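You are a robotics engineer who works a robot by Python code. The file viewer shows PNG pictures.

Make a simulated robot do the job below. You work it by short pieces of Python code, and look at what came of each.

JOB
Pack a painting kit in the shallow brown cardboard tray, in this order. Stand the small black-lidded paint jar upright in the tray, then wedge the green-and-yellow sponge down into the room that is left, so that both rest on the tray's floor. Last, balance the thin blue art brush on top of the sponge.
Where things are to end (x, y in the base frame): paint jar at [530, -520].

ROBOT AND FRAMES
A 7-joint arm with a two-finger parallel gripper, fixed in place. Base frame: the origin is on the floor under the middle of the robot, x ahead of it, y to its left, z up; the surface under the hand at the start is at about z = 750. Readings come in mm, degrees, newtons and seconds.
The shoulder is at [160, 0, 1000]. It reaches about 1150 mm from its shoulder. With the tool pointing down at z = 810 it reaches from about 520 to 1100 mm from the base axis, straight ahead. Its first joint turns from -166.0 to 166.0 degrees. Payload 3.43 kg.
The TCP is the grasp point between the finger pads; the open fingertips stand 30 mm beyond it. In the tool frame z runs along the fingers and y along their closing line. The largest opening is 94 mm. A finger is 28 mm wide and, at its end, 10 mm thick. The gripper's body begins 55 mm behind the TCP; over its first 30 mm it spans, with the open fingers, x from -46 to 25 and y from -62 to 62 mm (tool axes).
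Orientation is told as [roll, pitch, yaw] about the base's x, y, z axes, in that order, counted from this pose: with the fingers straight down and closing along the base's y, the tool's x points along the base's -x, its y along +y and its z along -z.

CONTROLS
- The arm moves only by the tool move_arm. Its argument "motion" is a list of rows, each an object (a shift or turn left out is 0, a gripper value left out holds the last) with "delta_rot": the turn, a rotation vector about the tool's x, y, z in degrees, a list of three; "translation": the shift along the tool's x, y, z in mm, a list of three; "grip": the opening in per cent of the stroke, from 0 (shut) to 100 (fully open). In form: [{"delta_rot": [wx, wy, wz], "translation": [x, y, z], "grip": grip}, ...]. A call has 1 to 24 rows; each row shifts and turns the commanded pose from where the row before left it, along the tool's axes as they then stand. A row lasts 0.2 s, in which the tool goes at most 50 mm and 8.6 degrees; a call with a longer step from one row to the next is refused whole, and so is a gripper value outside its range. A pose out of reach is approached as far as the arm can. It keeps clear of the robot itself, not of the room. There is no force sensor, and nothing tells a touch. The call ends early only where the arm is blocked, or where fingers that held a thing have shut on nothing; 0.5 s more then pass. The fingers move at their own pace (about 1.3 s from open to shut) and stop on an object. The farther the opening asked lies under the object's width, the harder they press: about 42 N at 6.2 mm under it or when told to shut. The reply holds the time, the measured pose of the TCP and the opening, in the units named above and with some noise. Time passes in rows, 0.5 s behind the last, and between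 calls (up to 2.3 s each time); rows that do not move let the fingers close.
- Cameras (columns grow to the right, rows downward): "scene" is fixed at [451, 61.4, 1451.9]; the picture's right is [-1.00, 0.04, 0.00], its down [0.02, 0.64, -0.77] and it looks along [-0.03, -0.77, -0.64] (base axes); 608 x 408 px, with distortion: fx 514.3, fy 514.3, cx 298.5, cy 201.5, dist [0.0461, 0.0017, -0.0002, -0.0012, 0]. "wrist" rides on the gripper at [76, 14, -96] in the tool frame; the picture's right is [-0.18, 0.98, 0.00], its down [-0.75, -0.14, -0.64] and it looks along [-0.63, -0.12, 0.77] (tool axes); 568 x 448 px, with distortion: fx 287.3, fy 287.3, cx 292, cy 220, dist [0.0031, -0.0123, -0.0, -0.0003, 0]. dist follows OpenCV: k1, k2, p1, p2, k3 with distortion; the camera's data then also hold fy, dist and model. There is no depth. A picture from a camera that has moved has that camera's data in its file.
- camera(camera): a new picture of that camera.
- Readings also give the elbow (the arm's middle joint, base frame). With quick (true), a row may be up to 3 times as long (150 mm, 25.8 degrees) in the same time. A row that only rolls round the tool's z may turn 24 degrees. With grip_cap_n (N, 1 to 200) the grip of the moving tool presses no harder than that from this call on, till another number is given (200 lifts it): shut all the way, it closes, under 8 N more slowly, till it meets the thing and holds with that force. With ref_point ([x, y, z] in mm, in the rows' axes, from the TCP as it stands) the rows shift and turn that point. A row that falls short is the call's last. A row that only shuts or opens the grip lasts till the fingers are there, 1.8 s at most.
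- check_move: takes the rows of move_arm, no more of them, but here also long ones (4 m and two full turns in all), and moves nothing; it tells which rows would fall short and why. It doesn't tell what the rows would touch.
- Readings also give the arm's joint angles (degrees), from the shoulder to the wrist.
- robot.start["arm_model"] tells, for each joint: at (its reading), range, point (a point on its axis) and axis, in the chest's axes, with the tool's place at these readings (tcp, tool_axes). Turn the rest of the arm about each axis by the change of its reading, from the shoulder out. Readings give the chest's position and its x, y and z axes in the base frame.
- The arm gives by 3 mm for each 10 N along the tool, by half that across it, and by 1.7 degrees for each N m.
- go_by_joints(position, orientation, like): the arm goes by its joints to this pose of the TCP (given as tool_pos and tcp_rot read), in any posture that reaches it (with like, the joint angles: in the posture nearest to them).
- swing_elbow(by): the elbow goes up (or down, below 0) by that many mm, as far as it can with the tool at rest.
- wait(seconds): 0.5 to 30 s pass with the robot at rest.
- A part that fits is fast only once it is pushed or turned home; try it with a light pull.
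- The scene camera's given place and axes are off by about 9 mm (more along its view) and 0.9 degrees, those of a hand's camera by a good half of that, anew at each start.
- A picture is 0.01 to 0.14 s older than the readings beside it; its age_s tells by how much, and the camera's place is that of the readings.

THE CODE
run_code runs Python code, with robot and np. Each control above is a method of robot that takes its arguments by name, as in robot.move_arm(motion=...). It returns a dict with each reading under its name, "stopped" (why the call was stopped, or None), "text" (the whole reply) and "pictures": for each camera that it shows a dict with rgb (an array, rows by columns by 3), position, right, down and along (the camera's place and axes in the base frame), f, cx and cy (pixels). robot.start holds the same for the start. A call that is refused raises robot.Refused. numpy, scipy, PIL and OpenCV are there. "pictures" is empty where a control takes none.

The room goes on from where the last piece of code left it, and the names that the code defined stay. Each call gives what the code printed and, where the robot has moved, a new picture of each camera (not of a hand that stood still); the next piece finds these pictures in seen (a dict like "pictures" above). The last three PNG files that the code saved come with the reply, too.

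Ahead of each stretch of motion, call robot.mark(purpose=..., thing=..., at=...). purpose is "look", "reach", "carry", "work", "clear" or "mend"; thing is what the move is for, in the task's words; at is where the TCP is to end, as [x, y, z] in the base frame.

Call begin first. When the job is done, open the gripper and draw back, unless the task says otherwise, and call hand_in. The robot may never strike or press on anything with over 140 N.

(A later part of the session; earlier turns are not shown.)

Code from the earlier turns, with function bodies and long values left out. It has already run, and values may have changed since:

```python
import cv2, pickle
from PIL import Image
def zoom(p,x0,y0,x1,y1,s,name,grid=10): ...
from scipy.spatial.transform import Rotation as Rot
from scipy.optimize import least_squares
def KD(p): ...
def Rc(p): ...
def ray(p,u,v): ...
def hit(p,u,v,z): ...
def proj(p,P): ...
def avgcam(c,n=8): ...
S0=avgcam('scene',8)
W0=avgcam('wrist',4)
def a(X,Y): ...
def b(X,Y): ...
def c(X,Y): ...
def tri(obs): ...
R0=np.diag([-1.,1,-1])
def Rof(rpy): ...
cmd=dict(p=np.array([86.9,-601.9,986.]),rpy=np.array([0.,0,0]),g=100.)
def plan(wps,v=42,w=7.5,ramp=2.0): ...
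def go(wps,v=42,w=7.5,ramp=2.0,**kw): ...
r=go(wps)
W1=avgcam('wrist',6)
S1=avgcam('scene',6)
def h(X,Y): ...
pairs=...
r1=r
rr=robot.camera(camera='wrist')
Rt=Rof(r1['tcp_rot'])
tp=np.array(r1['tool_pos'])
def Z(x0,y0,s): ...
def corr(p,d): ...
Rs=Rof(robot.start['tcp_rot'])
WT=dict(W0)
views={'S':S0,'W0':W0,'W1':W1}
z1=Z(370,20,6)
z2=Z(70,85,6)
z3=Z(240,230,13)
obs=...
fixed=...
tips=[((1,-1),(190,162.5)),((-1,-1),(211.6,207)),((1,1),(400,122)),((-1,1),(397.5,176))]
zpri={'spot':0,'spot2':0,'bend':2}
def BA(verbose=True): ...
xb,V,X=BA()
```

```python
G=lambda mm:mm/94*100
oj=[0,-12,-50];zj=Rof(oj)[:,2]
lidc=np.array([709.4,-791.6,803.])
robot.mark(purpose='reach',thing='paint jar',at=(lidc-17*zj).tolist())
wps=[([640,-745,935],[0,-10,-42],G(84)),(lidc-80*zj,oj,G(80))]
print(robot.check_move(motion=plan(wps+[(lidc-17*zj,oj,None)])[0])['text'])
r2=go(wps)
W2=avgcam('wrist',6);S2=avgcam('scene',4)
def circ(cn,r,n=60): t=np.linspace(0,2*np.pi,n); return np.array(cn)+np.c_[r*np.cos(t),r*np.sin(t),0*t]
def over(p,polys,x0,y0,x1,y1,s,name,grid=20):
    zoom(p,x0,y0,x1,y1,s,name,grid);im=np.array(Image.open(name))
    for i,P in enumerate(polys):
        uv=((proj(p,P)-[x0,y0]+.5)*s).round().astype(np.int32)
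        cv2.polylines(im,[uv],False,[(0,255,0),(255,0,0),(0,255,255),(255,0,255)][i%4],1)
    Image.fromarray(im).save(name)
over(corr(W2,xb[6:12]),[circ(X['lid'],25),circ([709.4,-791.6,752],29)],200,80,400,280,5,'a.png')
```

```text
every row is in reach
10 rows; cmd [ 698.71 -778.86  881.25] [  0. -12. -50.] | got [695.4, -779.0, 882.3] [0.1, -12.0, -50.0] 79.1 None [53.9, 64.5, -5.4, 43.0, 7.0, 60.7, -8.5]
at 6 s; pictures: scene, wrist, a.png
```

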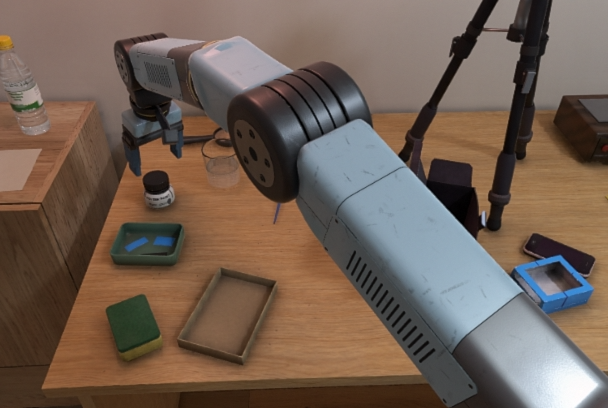

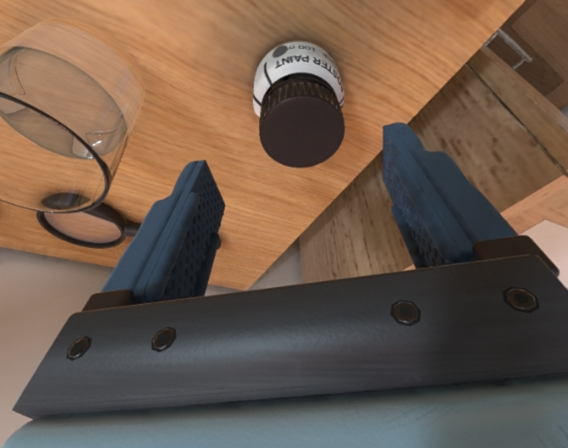

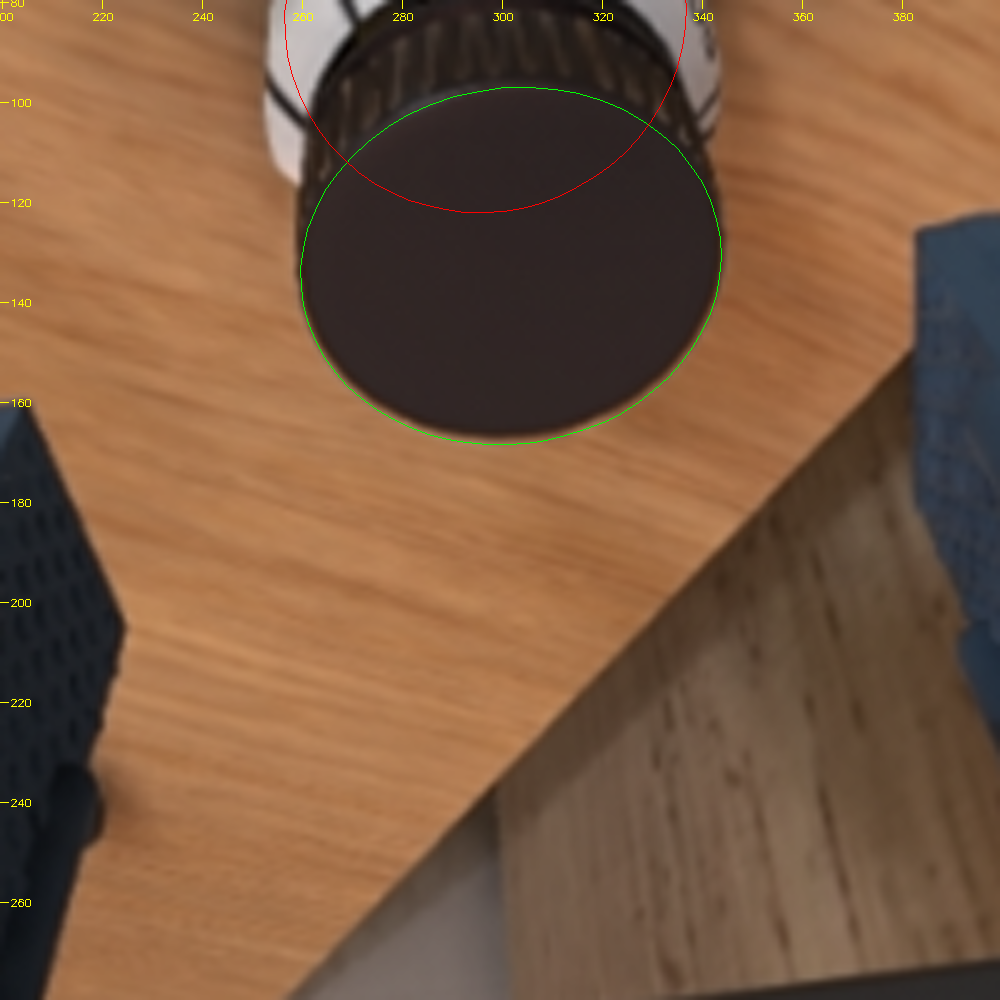

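```python
def sync(r): cmd['p']=np.array(r['tool_pos'],float)
def grip(mm,**kw):
    r=robot.move_arm(motion=[dict(grip=G(mm))],**kw);cmd['g']=G(mm)
    print('grip',r['tool_pos'],r['tcp_rot'],r['finger_gap'],r['stopped']);return r
print(W2['position']-Rof(oj)@WT['position'])
sync(r2)
r=go([(lidc+[-.3,.3,0]-16*zj,oj,None)],v=24)
err=Rof(oj).T@(np.array(r['tool_pos'])-cmd['p']);print(err)
if abs(err).max()<3.5:
    r3=grip(0,grip_cap_n=25)
```

```text
[ 694.78 -779.2   882.69]
5 rows; cmd [ 706.96 -788.75  818.65] [  0. -12. -50.] | got [707.9, -788.2, 817.7] [0.1, -12.1, -50.0] 79.1 None [53.8, 71.1, -5.3, 37.7, 7.1, 59.4, -8.0]
[0.02 1.07 0.97]
grip [710.3, -787.8, 819.1] [-0.2, -12.0, -49.8] 50.4 None
at 9 s; pictures: scene, wrist
```

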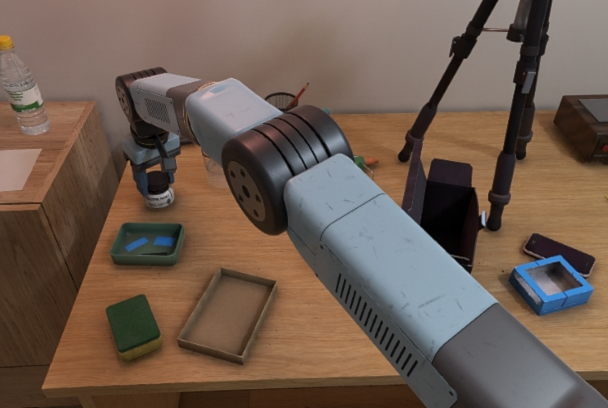

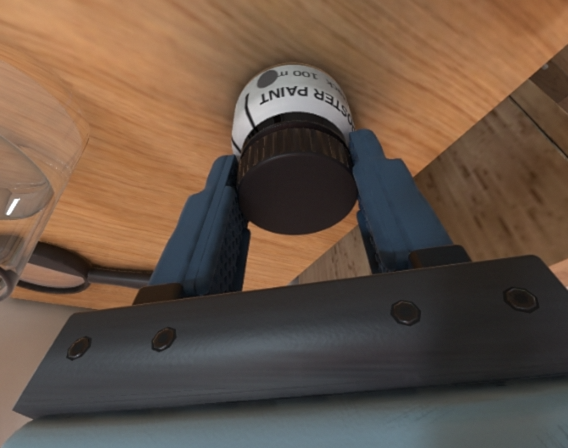

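```python
cmd['p']=np.array([710.27,-788.61,817.6])
def toolpose(W):
    R=Rc(W)@Rc(WT).T;U,_,Vt=np.linalg.svd(R);R=U@Vt
    return W['position']-R@WT['position'],Rot.from_matrix(R@R0.T).as_euler('xyz',degrees=True)
W3=avgcam('wrist',6);p3,o3=toolpose(W3);print(p3,o3)
lid3=hit(corr(W3,xb[6:12]),297.5,196,811.3);print('lid',lid3)
off=np.array([2.2,-2.6,0])
robot.mark(purpose='carry',thing='paint jar',at=[526,-520,820])
r4=go([([700,-776,865],oj,None),([610,-640,890],oj,None),([526.3,-520,860],oj,None)])
W4=avgcam('wrist',6);S4=avgcam('scene',4);p4,o4=toolpose(W4);print(p4,o4)
tr=[X[k] for k in 'ABCDA']
over(corr(W3,xb[6:12]),[circ([p3[0]+off[0],p3[1]+off[1],811.3],25)],200,50,400,250,4,'b.png')
over(corr(W4,xb[6:12]),[tr,circ([528.5,-522.6,752],29),circ(p4+off+[0,0,811.3-p3[2]],25)],0,0,568,320,2,'a.png',40)
```

```text
[ 709.85 -787.28  819.18] [ -0.2  -11.9  -49.85]
lid [ 711.32 -788.19  811.3 ]
11 rows; cmd [ 526.3 -520.   860. ] [  0. -12. -50.] | got [640.7, -684.9, 888.6] [-0.2, -12.0, -50.0] 26.7 stopped in row 6: the held thing left the tool; the commanded pose is now the measured one [52.1, 48.5, -5.4, 75.0, 7.1, 44.7, -9.8]
[ 640.67 -684.24  888.7 ] [ -0.21 -12.07 -49.93]
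code8:14: RuntimeWarning: invalid value encountered in cast
  uv=((proj(p,P)-[x0,y0]+.5)*s).round().astype(np.int32)
at 12 s; pictures: scene, wrist, b.png, a.png
```

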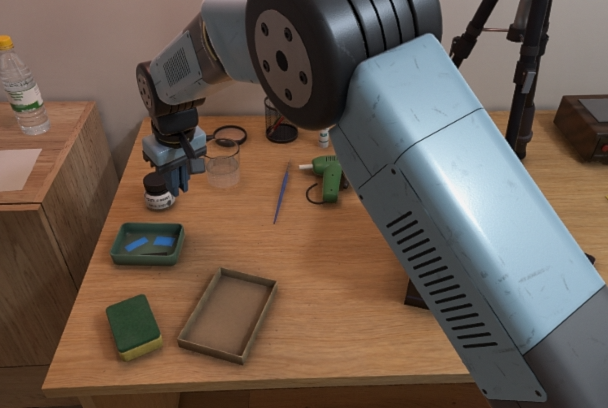

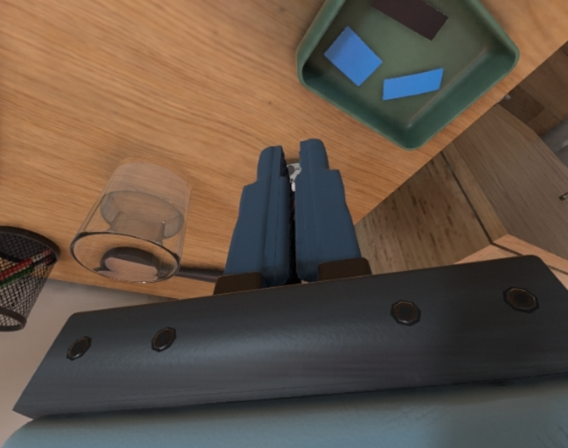

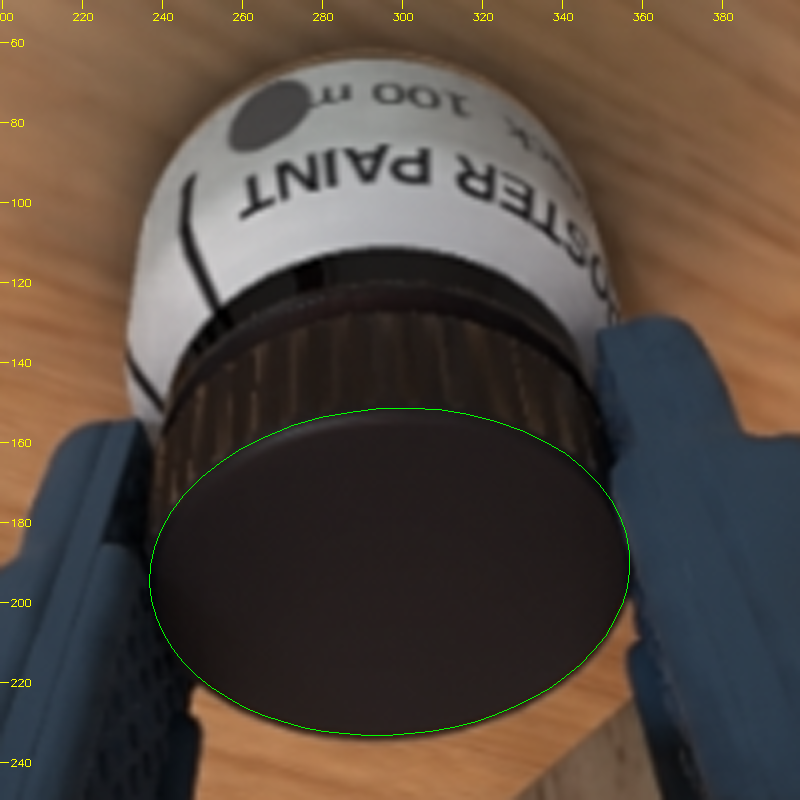

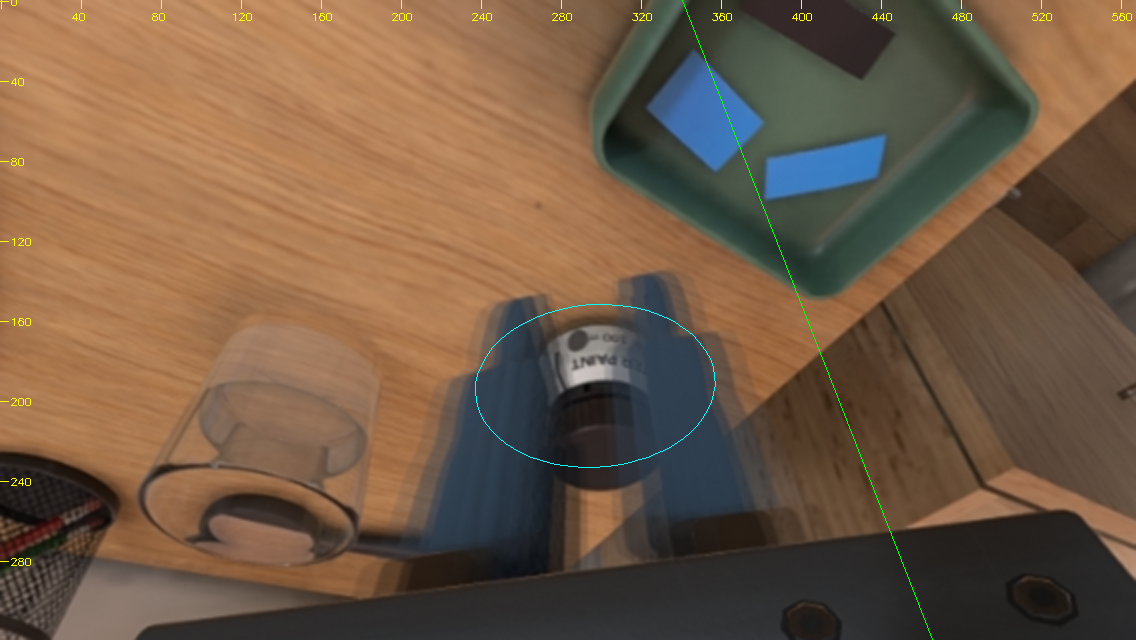

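```python
W5=avgcam('wrist',6);S5=avgcam('scene',6)
zoom(W5,220,125,370,300,6,'a.png')
zoom(W2,240,30,360,175,7,'b.png')
zoom(S5,130,130,210,220,10,'c.png')
print(r3['text']);print(r4['text'])
```

```text
time: 9.2
tool_pos: [710.3, -787.8, 819.1]
tcp_rot: [-0.2, -12.0, -49.8]
finger_gap: 50.4
joint angles: [53.7, 71.2, -5.4, 37.4, 7.0, 59.8, -7.9]
elbow: [443.9, -393.9, 1121.6]
joints allow a turn about the tool's z of: [190.0, -180.0]
chest position: [160.4, -0.6, 997.8]
chest axes: [[1.0, -0.0002, -0.0005], [0.0002, 1.0, 0.0], [0.0005, 0.0, 1.0]]
time: 10.9
tool_pos: [640.7, -684.9, 888.6]
tcp_rot: [-0.2, -12.0, -50.0]
finger_gap: 26.7
joint angles: [52.1, 48.5, -5.4, 75.0, 7.1, 44.7, -9.8]
elbow: [403.8, -323.3, 1301.1]
joints allow a turn about the tool's z of: [210.0, -200.0]
chest position: [160.4, -0.6, 997.7]
chest axes: [[1.0, -0.0001, -0.0005], [0.0001, 1.0, 0.0], [0.0005, 0.0, 1.0]]
stopped in row 6: the held thing left the tool; the commanded pose is now the measured one
at 12 s; pictures: a.png, b.png, c.png
```

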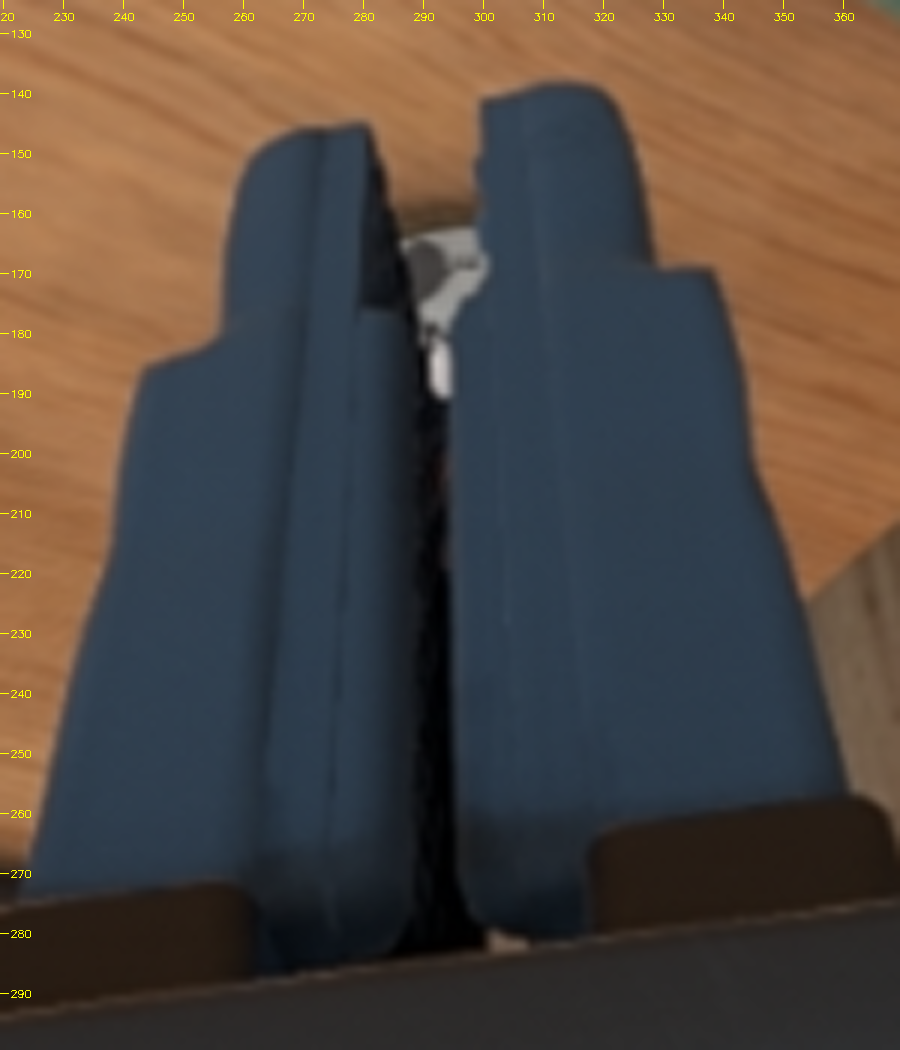

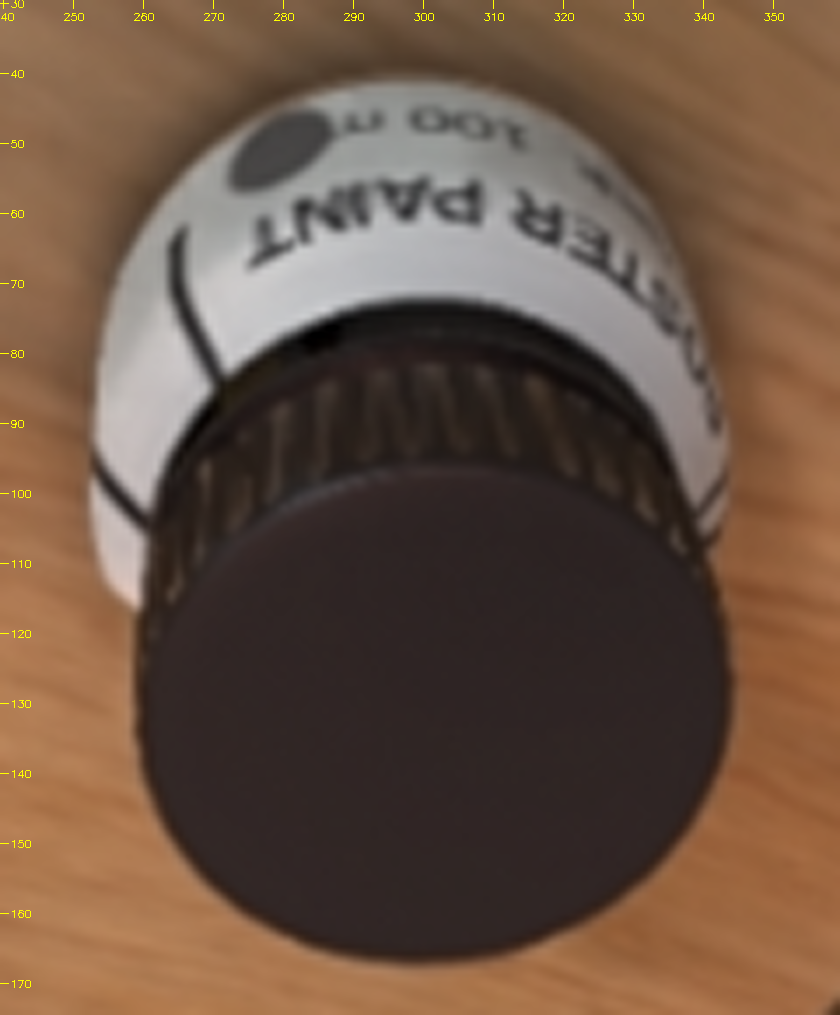

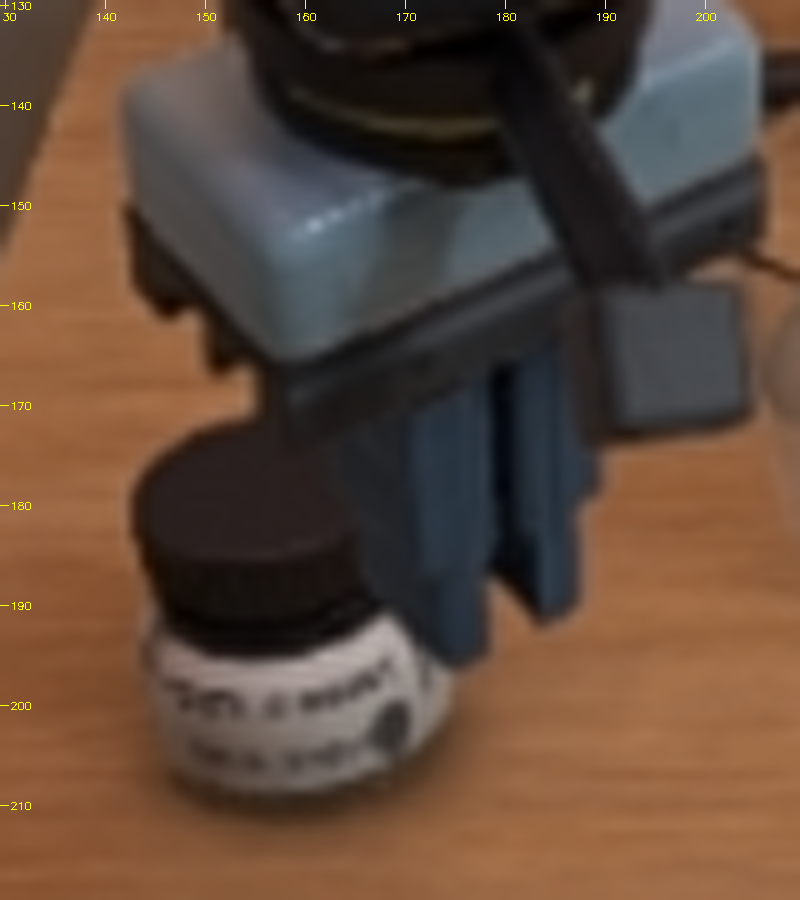

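```python
r5=robot.wait(seconds=0.5);print(r5['text'])
W6=avgcam('wrist',4)
zoom(W6,220,125,370,300,5,'a.png')
wt=corr(WT,xb[6:12])
def hitx(p,u,v,x):
    d=ray(p,u,v);o=p['position'];return o+d*(x-o[0])/d[0]
z=Z(220,125,6)
for q in [(369,122),(481,99),(405,312),(455,305),(412,600),(450,600),(250,160),(612,92),(143,368),(715,268)]: print(q,hitx(wt,*z(*q),13.8))
# jar profile along its near side in the hover picture
w2=corr(W2,xb[6:12]);z=Z(240,30,7)
cn=np.array([709.0,-791.1])
over(w2,[circ([*cn,811.5],25),circ([*cn,795],25.3),circ([*cn,778],30),circ([*cn,752],29)],240,30,360,175,7,'b.png')
s5=corr(S5,xb[:6]);print('lid now',hit(s5,130+262/10-.5,130+490/10-.5,811.5))
```

```text
time: 12.1
tool_pos: [640.7, -684.9, 888.5]
tcp_rot: [-0.3, -11.9, -50.0]
finger_gap: 0.2
joint angles: [52.0, 48.5, -5.4, 75.0, 7.0, 44.8, -9.8]
elbow: [404.9, -319.4, 1297.7]
chest position: [160.5, -0.6, 997.7]
chest axes: [[1.0, -0.0001, -0.0006], [0.0001, 1.0, 0.0001], [0.0006, -0.0001, 1.0]]
(369, 122) [13.8  -4.01 29.4 ]
(481, 99) [13.8   4.44 29.72]
(405, 312) [13.8  -0.9   1.96]
(455, 305) [13.8   2.25  1.77]
(412, 600) [ 13.8   -0.17 -25.18]
(450, 600) [ 13.8    1.76 -25.61]
(250, 160) [ 13.8  -12.92  26.79]
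(612, 92) [13.8  13.94 26.87]
(143, 368) [ 13.8  -17.62   0.7 ]
(715, 268) [13.8  18.11  0.88]
lid now [ 706.72 -787.4   811.5 ]
at 12 s; pictures: scene, wrist, a.png, b.png
```

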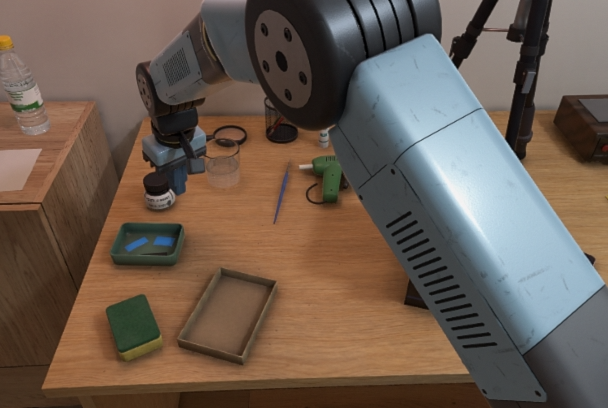

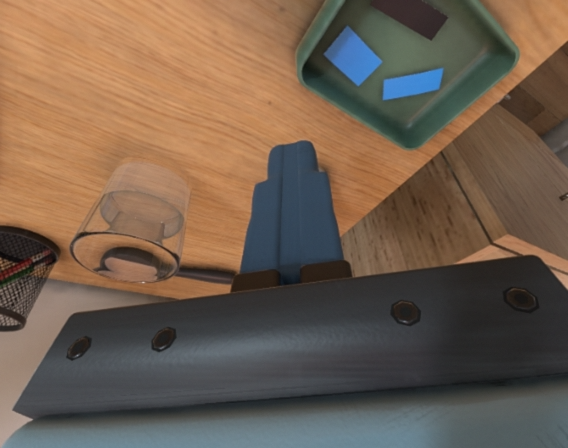

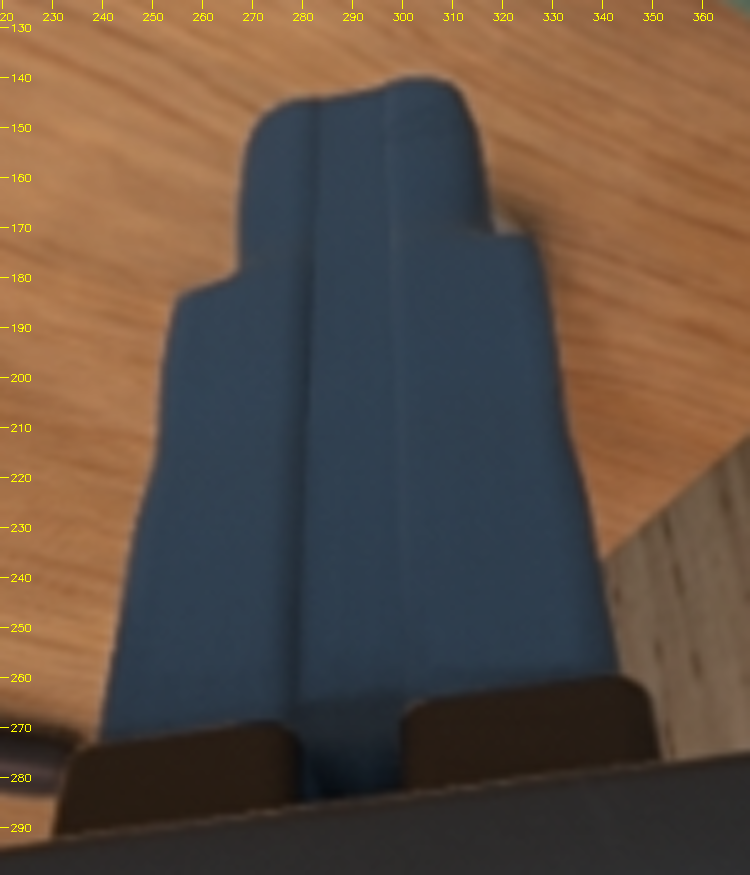

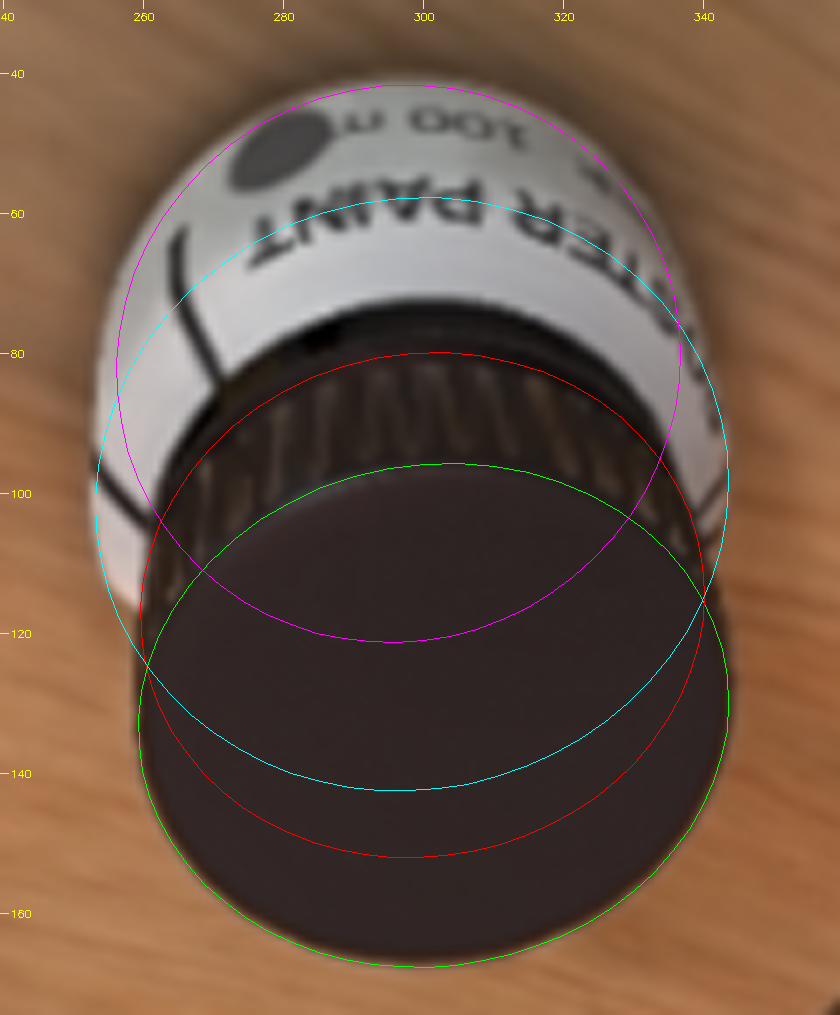

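```python
cmd.update(p=np.array([640.7,-684.9,888.6]),rpy=np.array([-.2,-12,-50.]),g=G(82))
bodyc=np.array([706.5,-787.2,771.])
robot.mark(purpose='mend',thing='paint jar',at=(bodyc-20*zj).tolist())
r=go([(bodyc-100*zj,oj,None)],v=28,grip_cap_n=200)
W7=avgcam('wrist',6);print(toolpose(W7))
w7=corr(W7,xb[6:12]);cn=bodyc[:2]
over(w7,[circ([*cn,811.5],25),circ([*cn,795],25.3),circ([*cn,778],30),circ([*cn,752],29)],220,30,380,200,6,'b.png')
```

```text
6 rows; cmd [ 693.14 -771.27  868.81] [  0. -12. -50.] | got [694.4, -770.2, 869.3] [-0.1, -11.8, -49.9] 82.4 None [53.5, 63.7, -5.5, 46.6, 7.1, 58.2, -8.7]
(array([ 693.42, -770.16,  868.42]), array([ -0.03, -11.83, -49.77]))
at 14 s; pictures: scene, wrist, b.png
```

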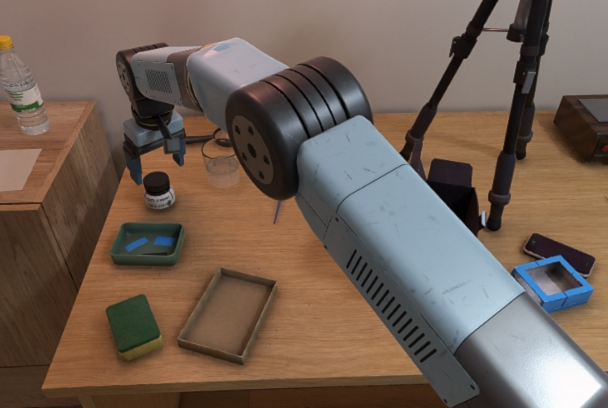

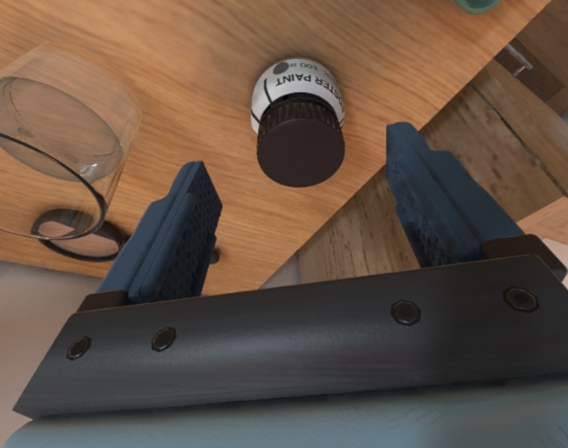

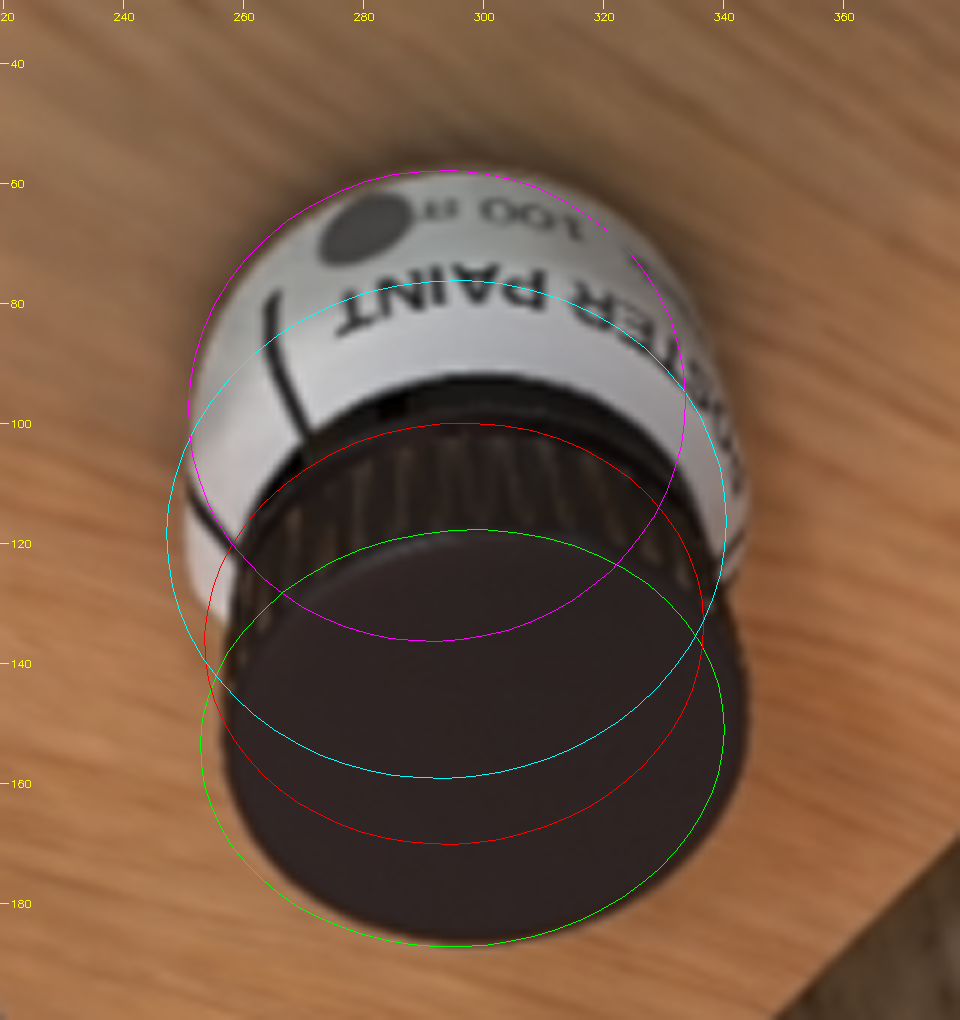

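```python
bodyc=np.array([708.3,-786.6,770.])
r=go([(bodyc-20*zj,oj,None)],v=28)
r8=grip(0)
W8=avgcam('wrist',6);p8,o8=toolpose(W8);print(p8,o8,r8['time'],r['time'])
w8=corr(W8,xb[6:12]);cn=bodyc[:2]
over(w8,[circ([*cn,811.5],25),circ([*cn,795],25.3),circ([*cn,778],30),circ([*cn,752],29)],190,80,400,300,4,'b.png')
```

```text
5 rows; cmd [ 705.63 -783.41  789.56] [  0. -12. -50.] | got [706.7, -783.9, 792.0] [-0.1, -11.9, -49.9] 82.4 None [53.6, 71.7, -5.4, 40.1, 7.3, 56.6, -8.2]
grip [706.6, -783.9, 791.8] [0.0, -12.2, -50.1] 59.0 None
[ 707.54 -782.74  789.82] [  0.1  -11.97 -49.97] 16.2 15.1
at 16 s; pictures: scene, wrist, b.png
```

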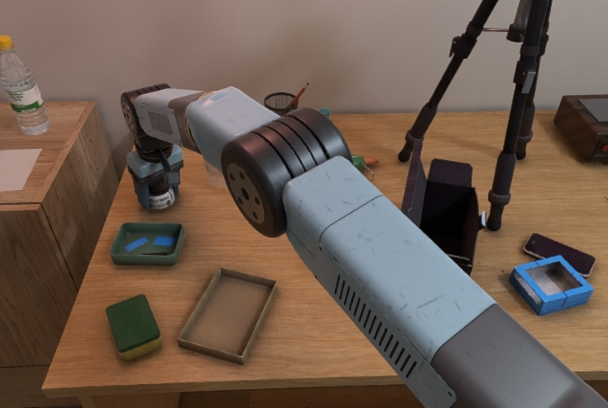

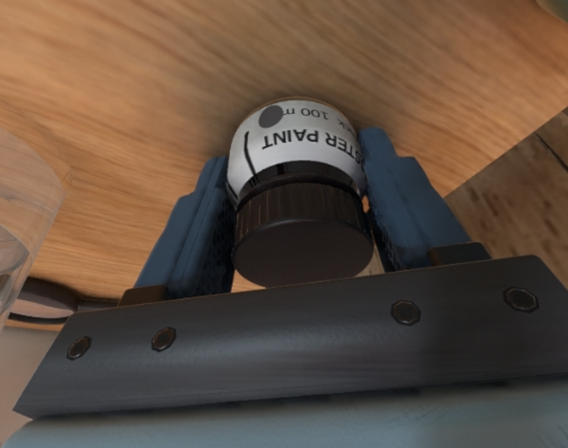

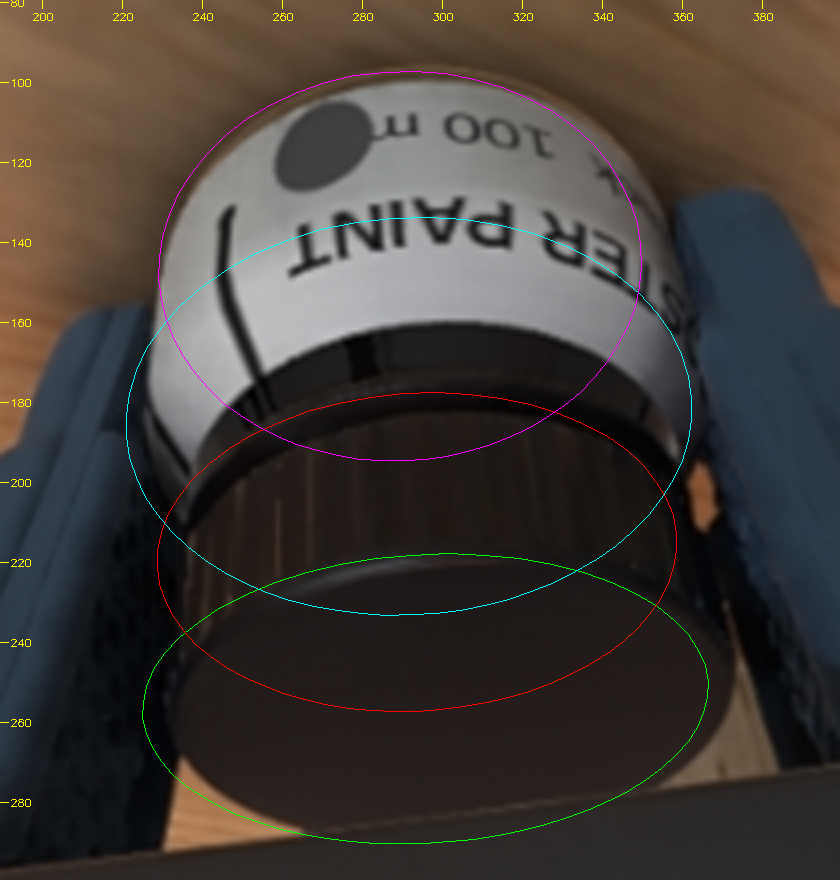

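```python
op=[0,-12,-100]
robot.mark(purpose='carry',thing='paint jar',at=[528.7,-518.4,791.5])
r9=go([([701,-777,835],oj,None),([620,-655,878],[0,-12,-74],None),([528.7,-518.4,832],op,None)],v=38,ramp=3)
W9=avgcam('wrist',6);S9=avgcam('scene',4);p9,o9=toolpose(W9);print(p9,o9)
def seg(P,n=20): return np.vstack([np.linspace(P[i],P[i+1],n) for i in range(len(P)-1)])
def vis(p,P):
    P=np.array(P);Q=(P-p['position'])@Rc(p);return P[(Q[:,2]>0)&(np.hypot(Q[:,0],Q[:,1])<1.4*Q[:,2])]
w9=corr(W9,xb[6:12])
over(w9,[vis(w9,seg(tr)),circ([528,-522.3,752],29)],60,0,540,300,2.5,'a.png',40)
zoom(S9,150,180,330,380,5,'b.png')
```

```text
13 rows; cmd [ 528.7 -518.4  832. ] [   0.  -12. -100.] | got [527.4, -518.4, 832.3] [-0.1, -12.0, -99.9] 59.0 None [32.6, 38.4, -24.9, 110.7, 14.0, 26.1, 36.1]
[ 528.15 -518.04  831.39] [ -0.14 -12.04 -99.78]
at 19 s; pictures: scene, wrist, a.png, b.png
```

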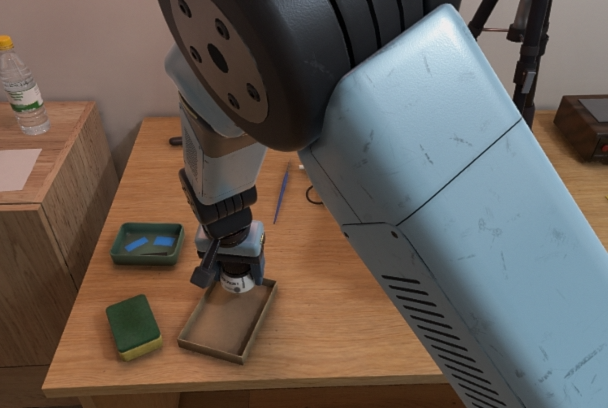

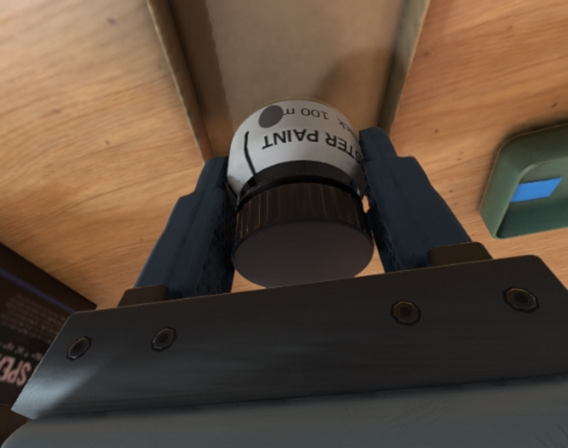

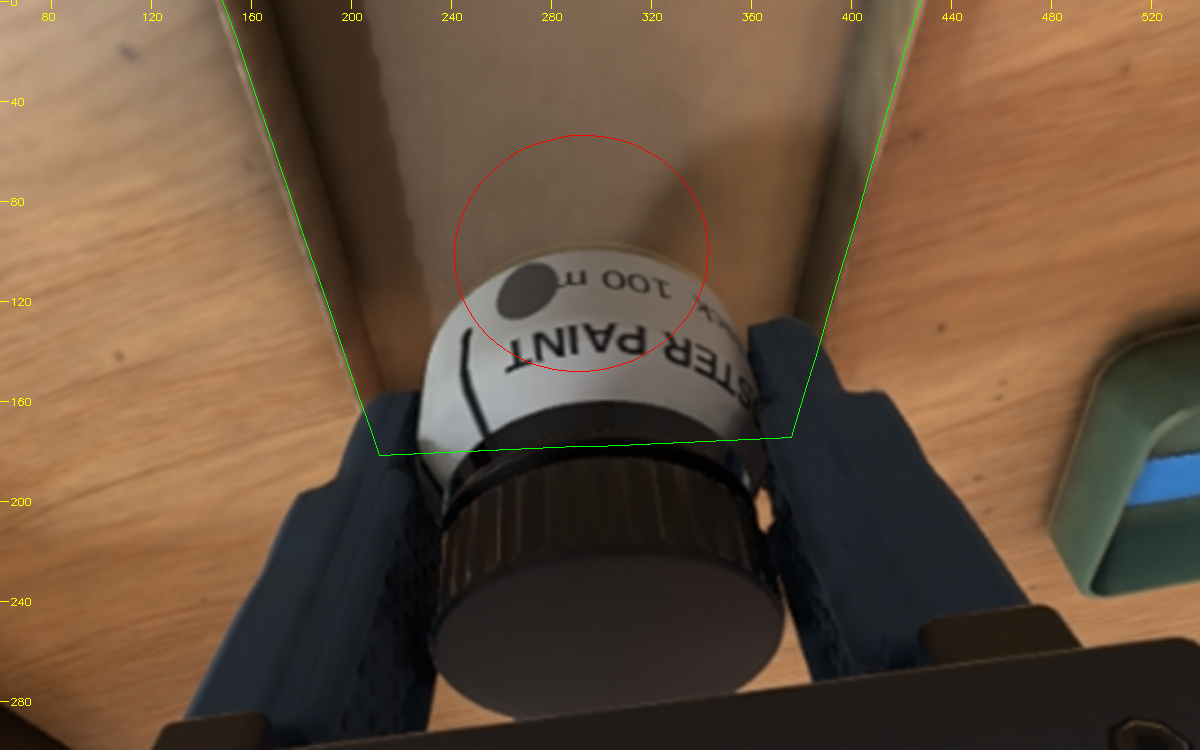

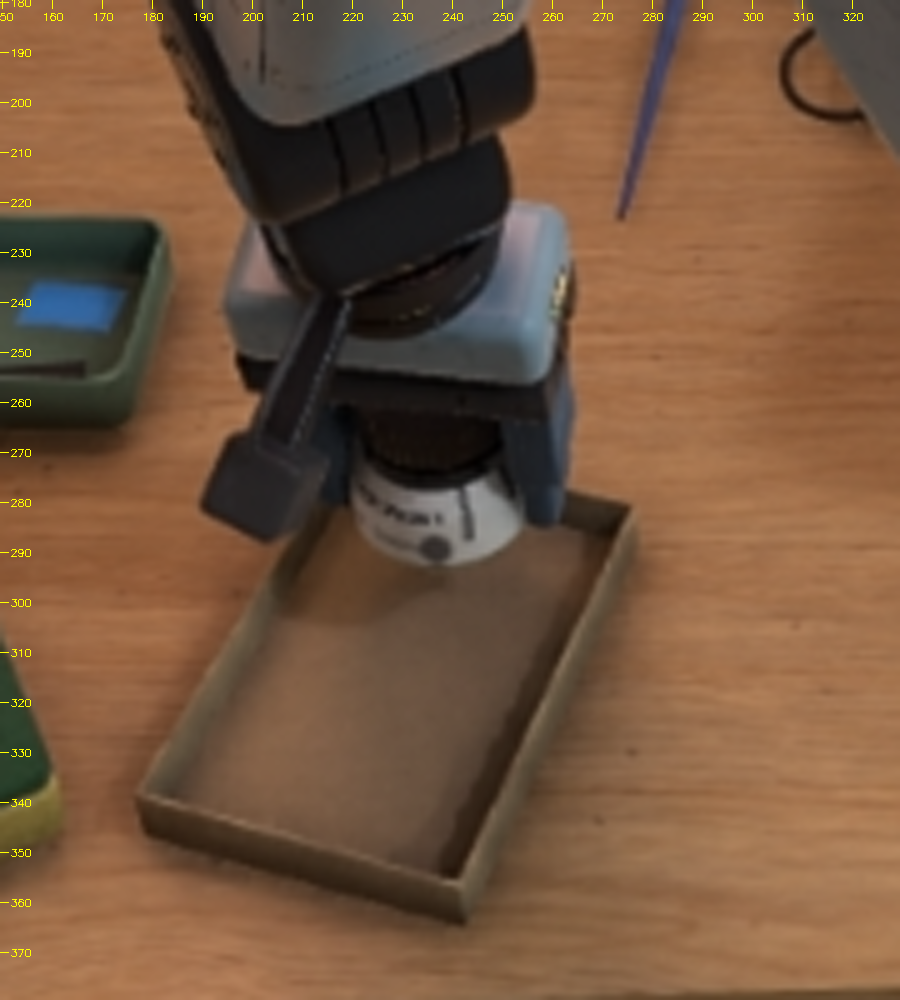

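```python
r=go([([528.7,-518.4,791.5],op,None)],v=14)
W10=avgcam('wrist',6);print(toolpose(W10))
s0=corr(S0,xb[:6]);w1=V['W1']
print(tri([(s0,*a(355,425)),(w1,*z1(850,822))]),tri([(s0,*a(150,512)),(w1,*z1(982,998))]))
def rect(cn,L,Wd,ang,z):
    u=np.array([np.cos(np.radians(ang)),np.sin(np.radians(ang))]);v=np.array([-u[1],u[0]])
    return np.array([[*(np.array(cn)+i*L/2*u+j*Wd/2*v),z] for i,j in [(1,1),(1,-1),(-1,-1),(-1,1),(1,1)]])
T=np.array([hit(s0,*a(*q),780) for q in [(150,508),(357,420),(270,213),(73,292)]]);print(T,T.mean(0))
over(s0,[rect(T.mean(0)[:2],95,63,-63.2,780),rect(T.mean(0)[:2],95,63,-63.2,750)],95,285,175,370,12,'a.png',10)
over(w1,[rect(T.mean(0)[:2],95,63,-63.2,780),rect(T.mean(0)[:2],95,63,-63.2,750)],470,140,540,205,12,'b.png',10)
```

```text
5 rows; cmd [ 528.7 -518.4  791.5] [   0.  -12. -100.] | got [527.3, -518.6, 795.0] [0.1, -12.1, -99.8] 59.0 None [34.4, 41.7, -22.8, 110.7, 15.6, 22.5, 35.2]
(array([ 528.74, -518.57,  794.98]), array([  0.06, -12.12, -99.86]))
(array([ 643.25, -432.69,  775.53]), [array([0.32, 0.2 ]), array([-0.07,  0.47])]) (array([ 698.61, -402.61,  778.88]), [array([-0.2 , -0.14]), array([ 0.04, -0.27])])
[[ 698.17 -402.96  780.  ]
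 [ 642.23 -431.63  780.  ]
 [ 684.96 -515.57  780.  ]
 [ 741.43 -485.24  780.  ]] [ 691.7  -458.85  780.  ]
at 21 s; pictures: scene, wrist, a.png, b.png
```

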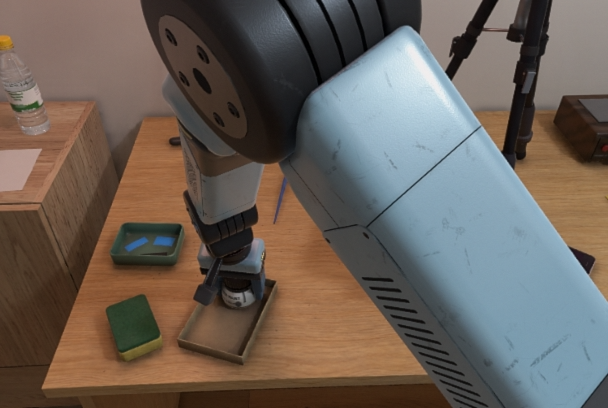

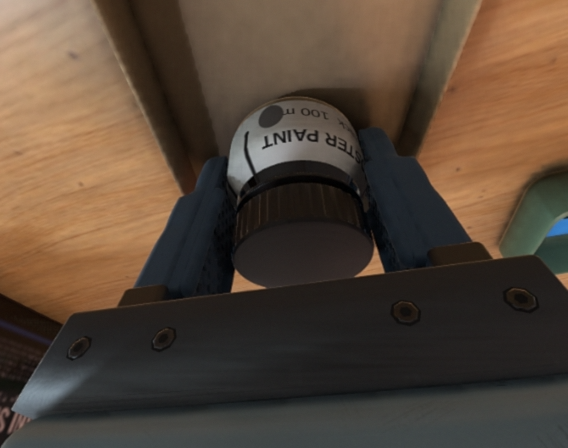

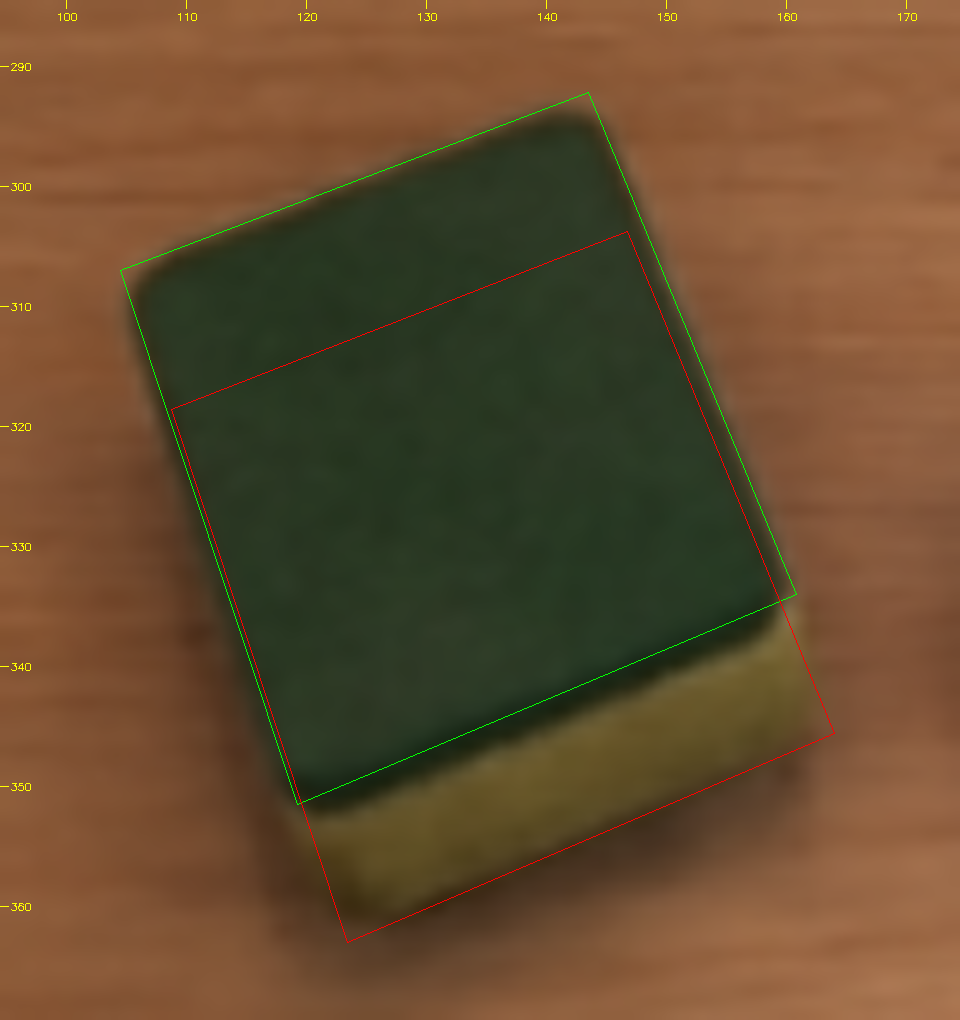

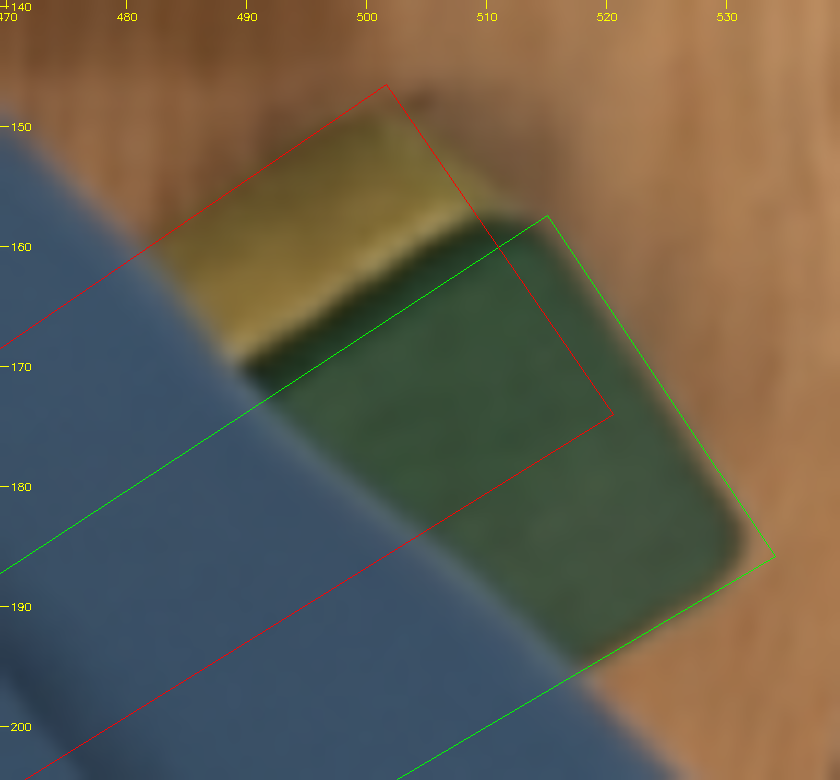

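```python
robot.mark(purpose='clear',thing='paint jar',at=[530,-512,868])
r=grip(69)
if r['finger_gap']>64:
    robot.mark(purpose='reach',thing='sponge',at=[691.7,-458.9,790])
    r=go([([529,-517,835],op,None),([545,-510,876],[0,-10,-96],G(72)),([660,-468,872],[0,-2,-68],G(83)),([691.7,-458.9,842],-63.2,G(83))],v=38)
    W11=avgcam('wrist',6);S11=avgcam('scene',6);print(toolpose(W11))
    w11=corr(W11,xb[6:12]);s11=corr(S11,xb[:6])
    over(w11,[rect([691.7,-458.9],95,63,-63.2,780),rect([691.7,-458.9],95,63,-63.2,750)],180,40,400,260,5,'a.png')
    cn=[528,-522.3]
    over(s11,[tr,circ([*cn,814],25),circ([*cn,755],29)],165,245,295,375,7,'b.png')
```

```text
grip [528.0, -519.6, 792.2] [0.2, -12.1, -99.8] 68.9 None
10 rows; cmd [ 691.7 -458.9  842. ] [  0.   -0.  -63.2] | got [695.3, -458.3, 842.5] [-0.1, -0.3, -63.3] 83.0 None [33.4, 42.7, -10.5, 94.3, 10.2, 43.7, 14.7]
(array([ 693.12, -456.48,  841.79]), array([  0.02,  -0.22, -63.25]))
at 24 s; pictures: scene, wrist, a.png, b.png
```

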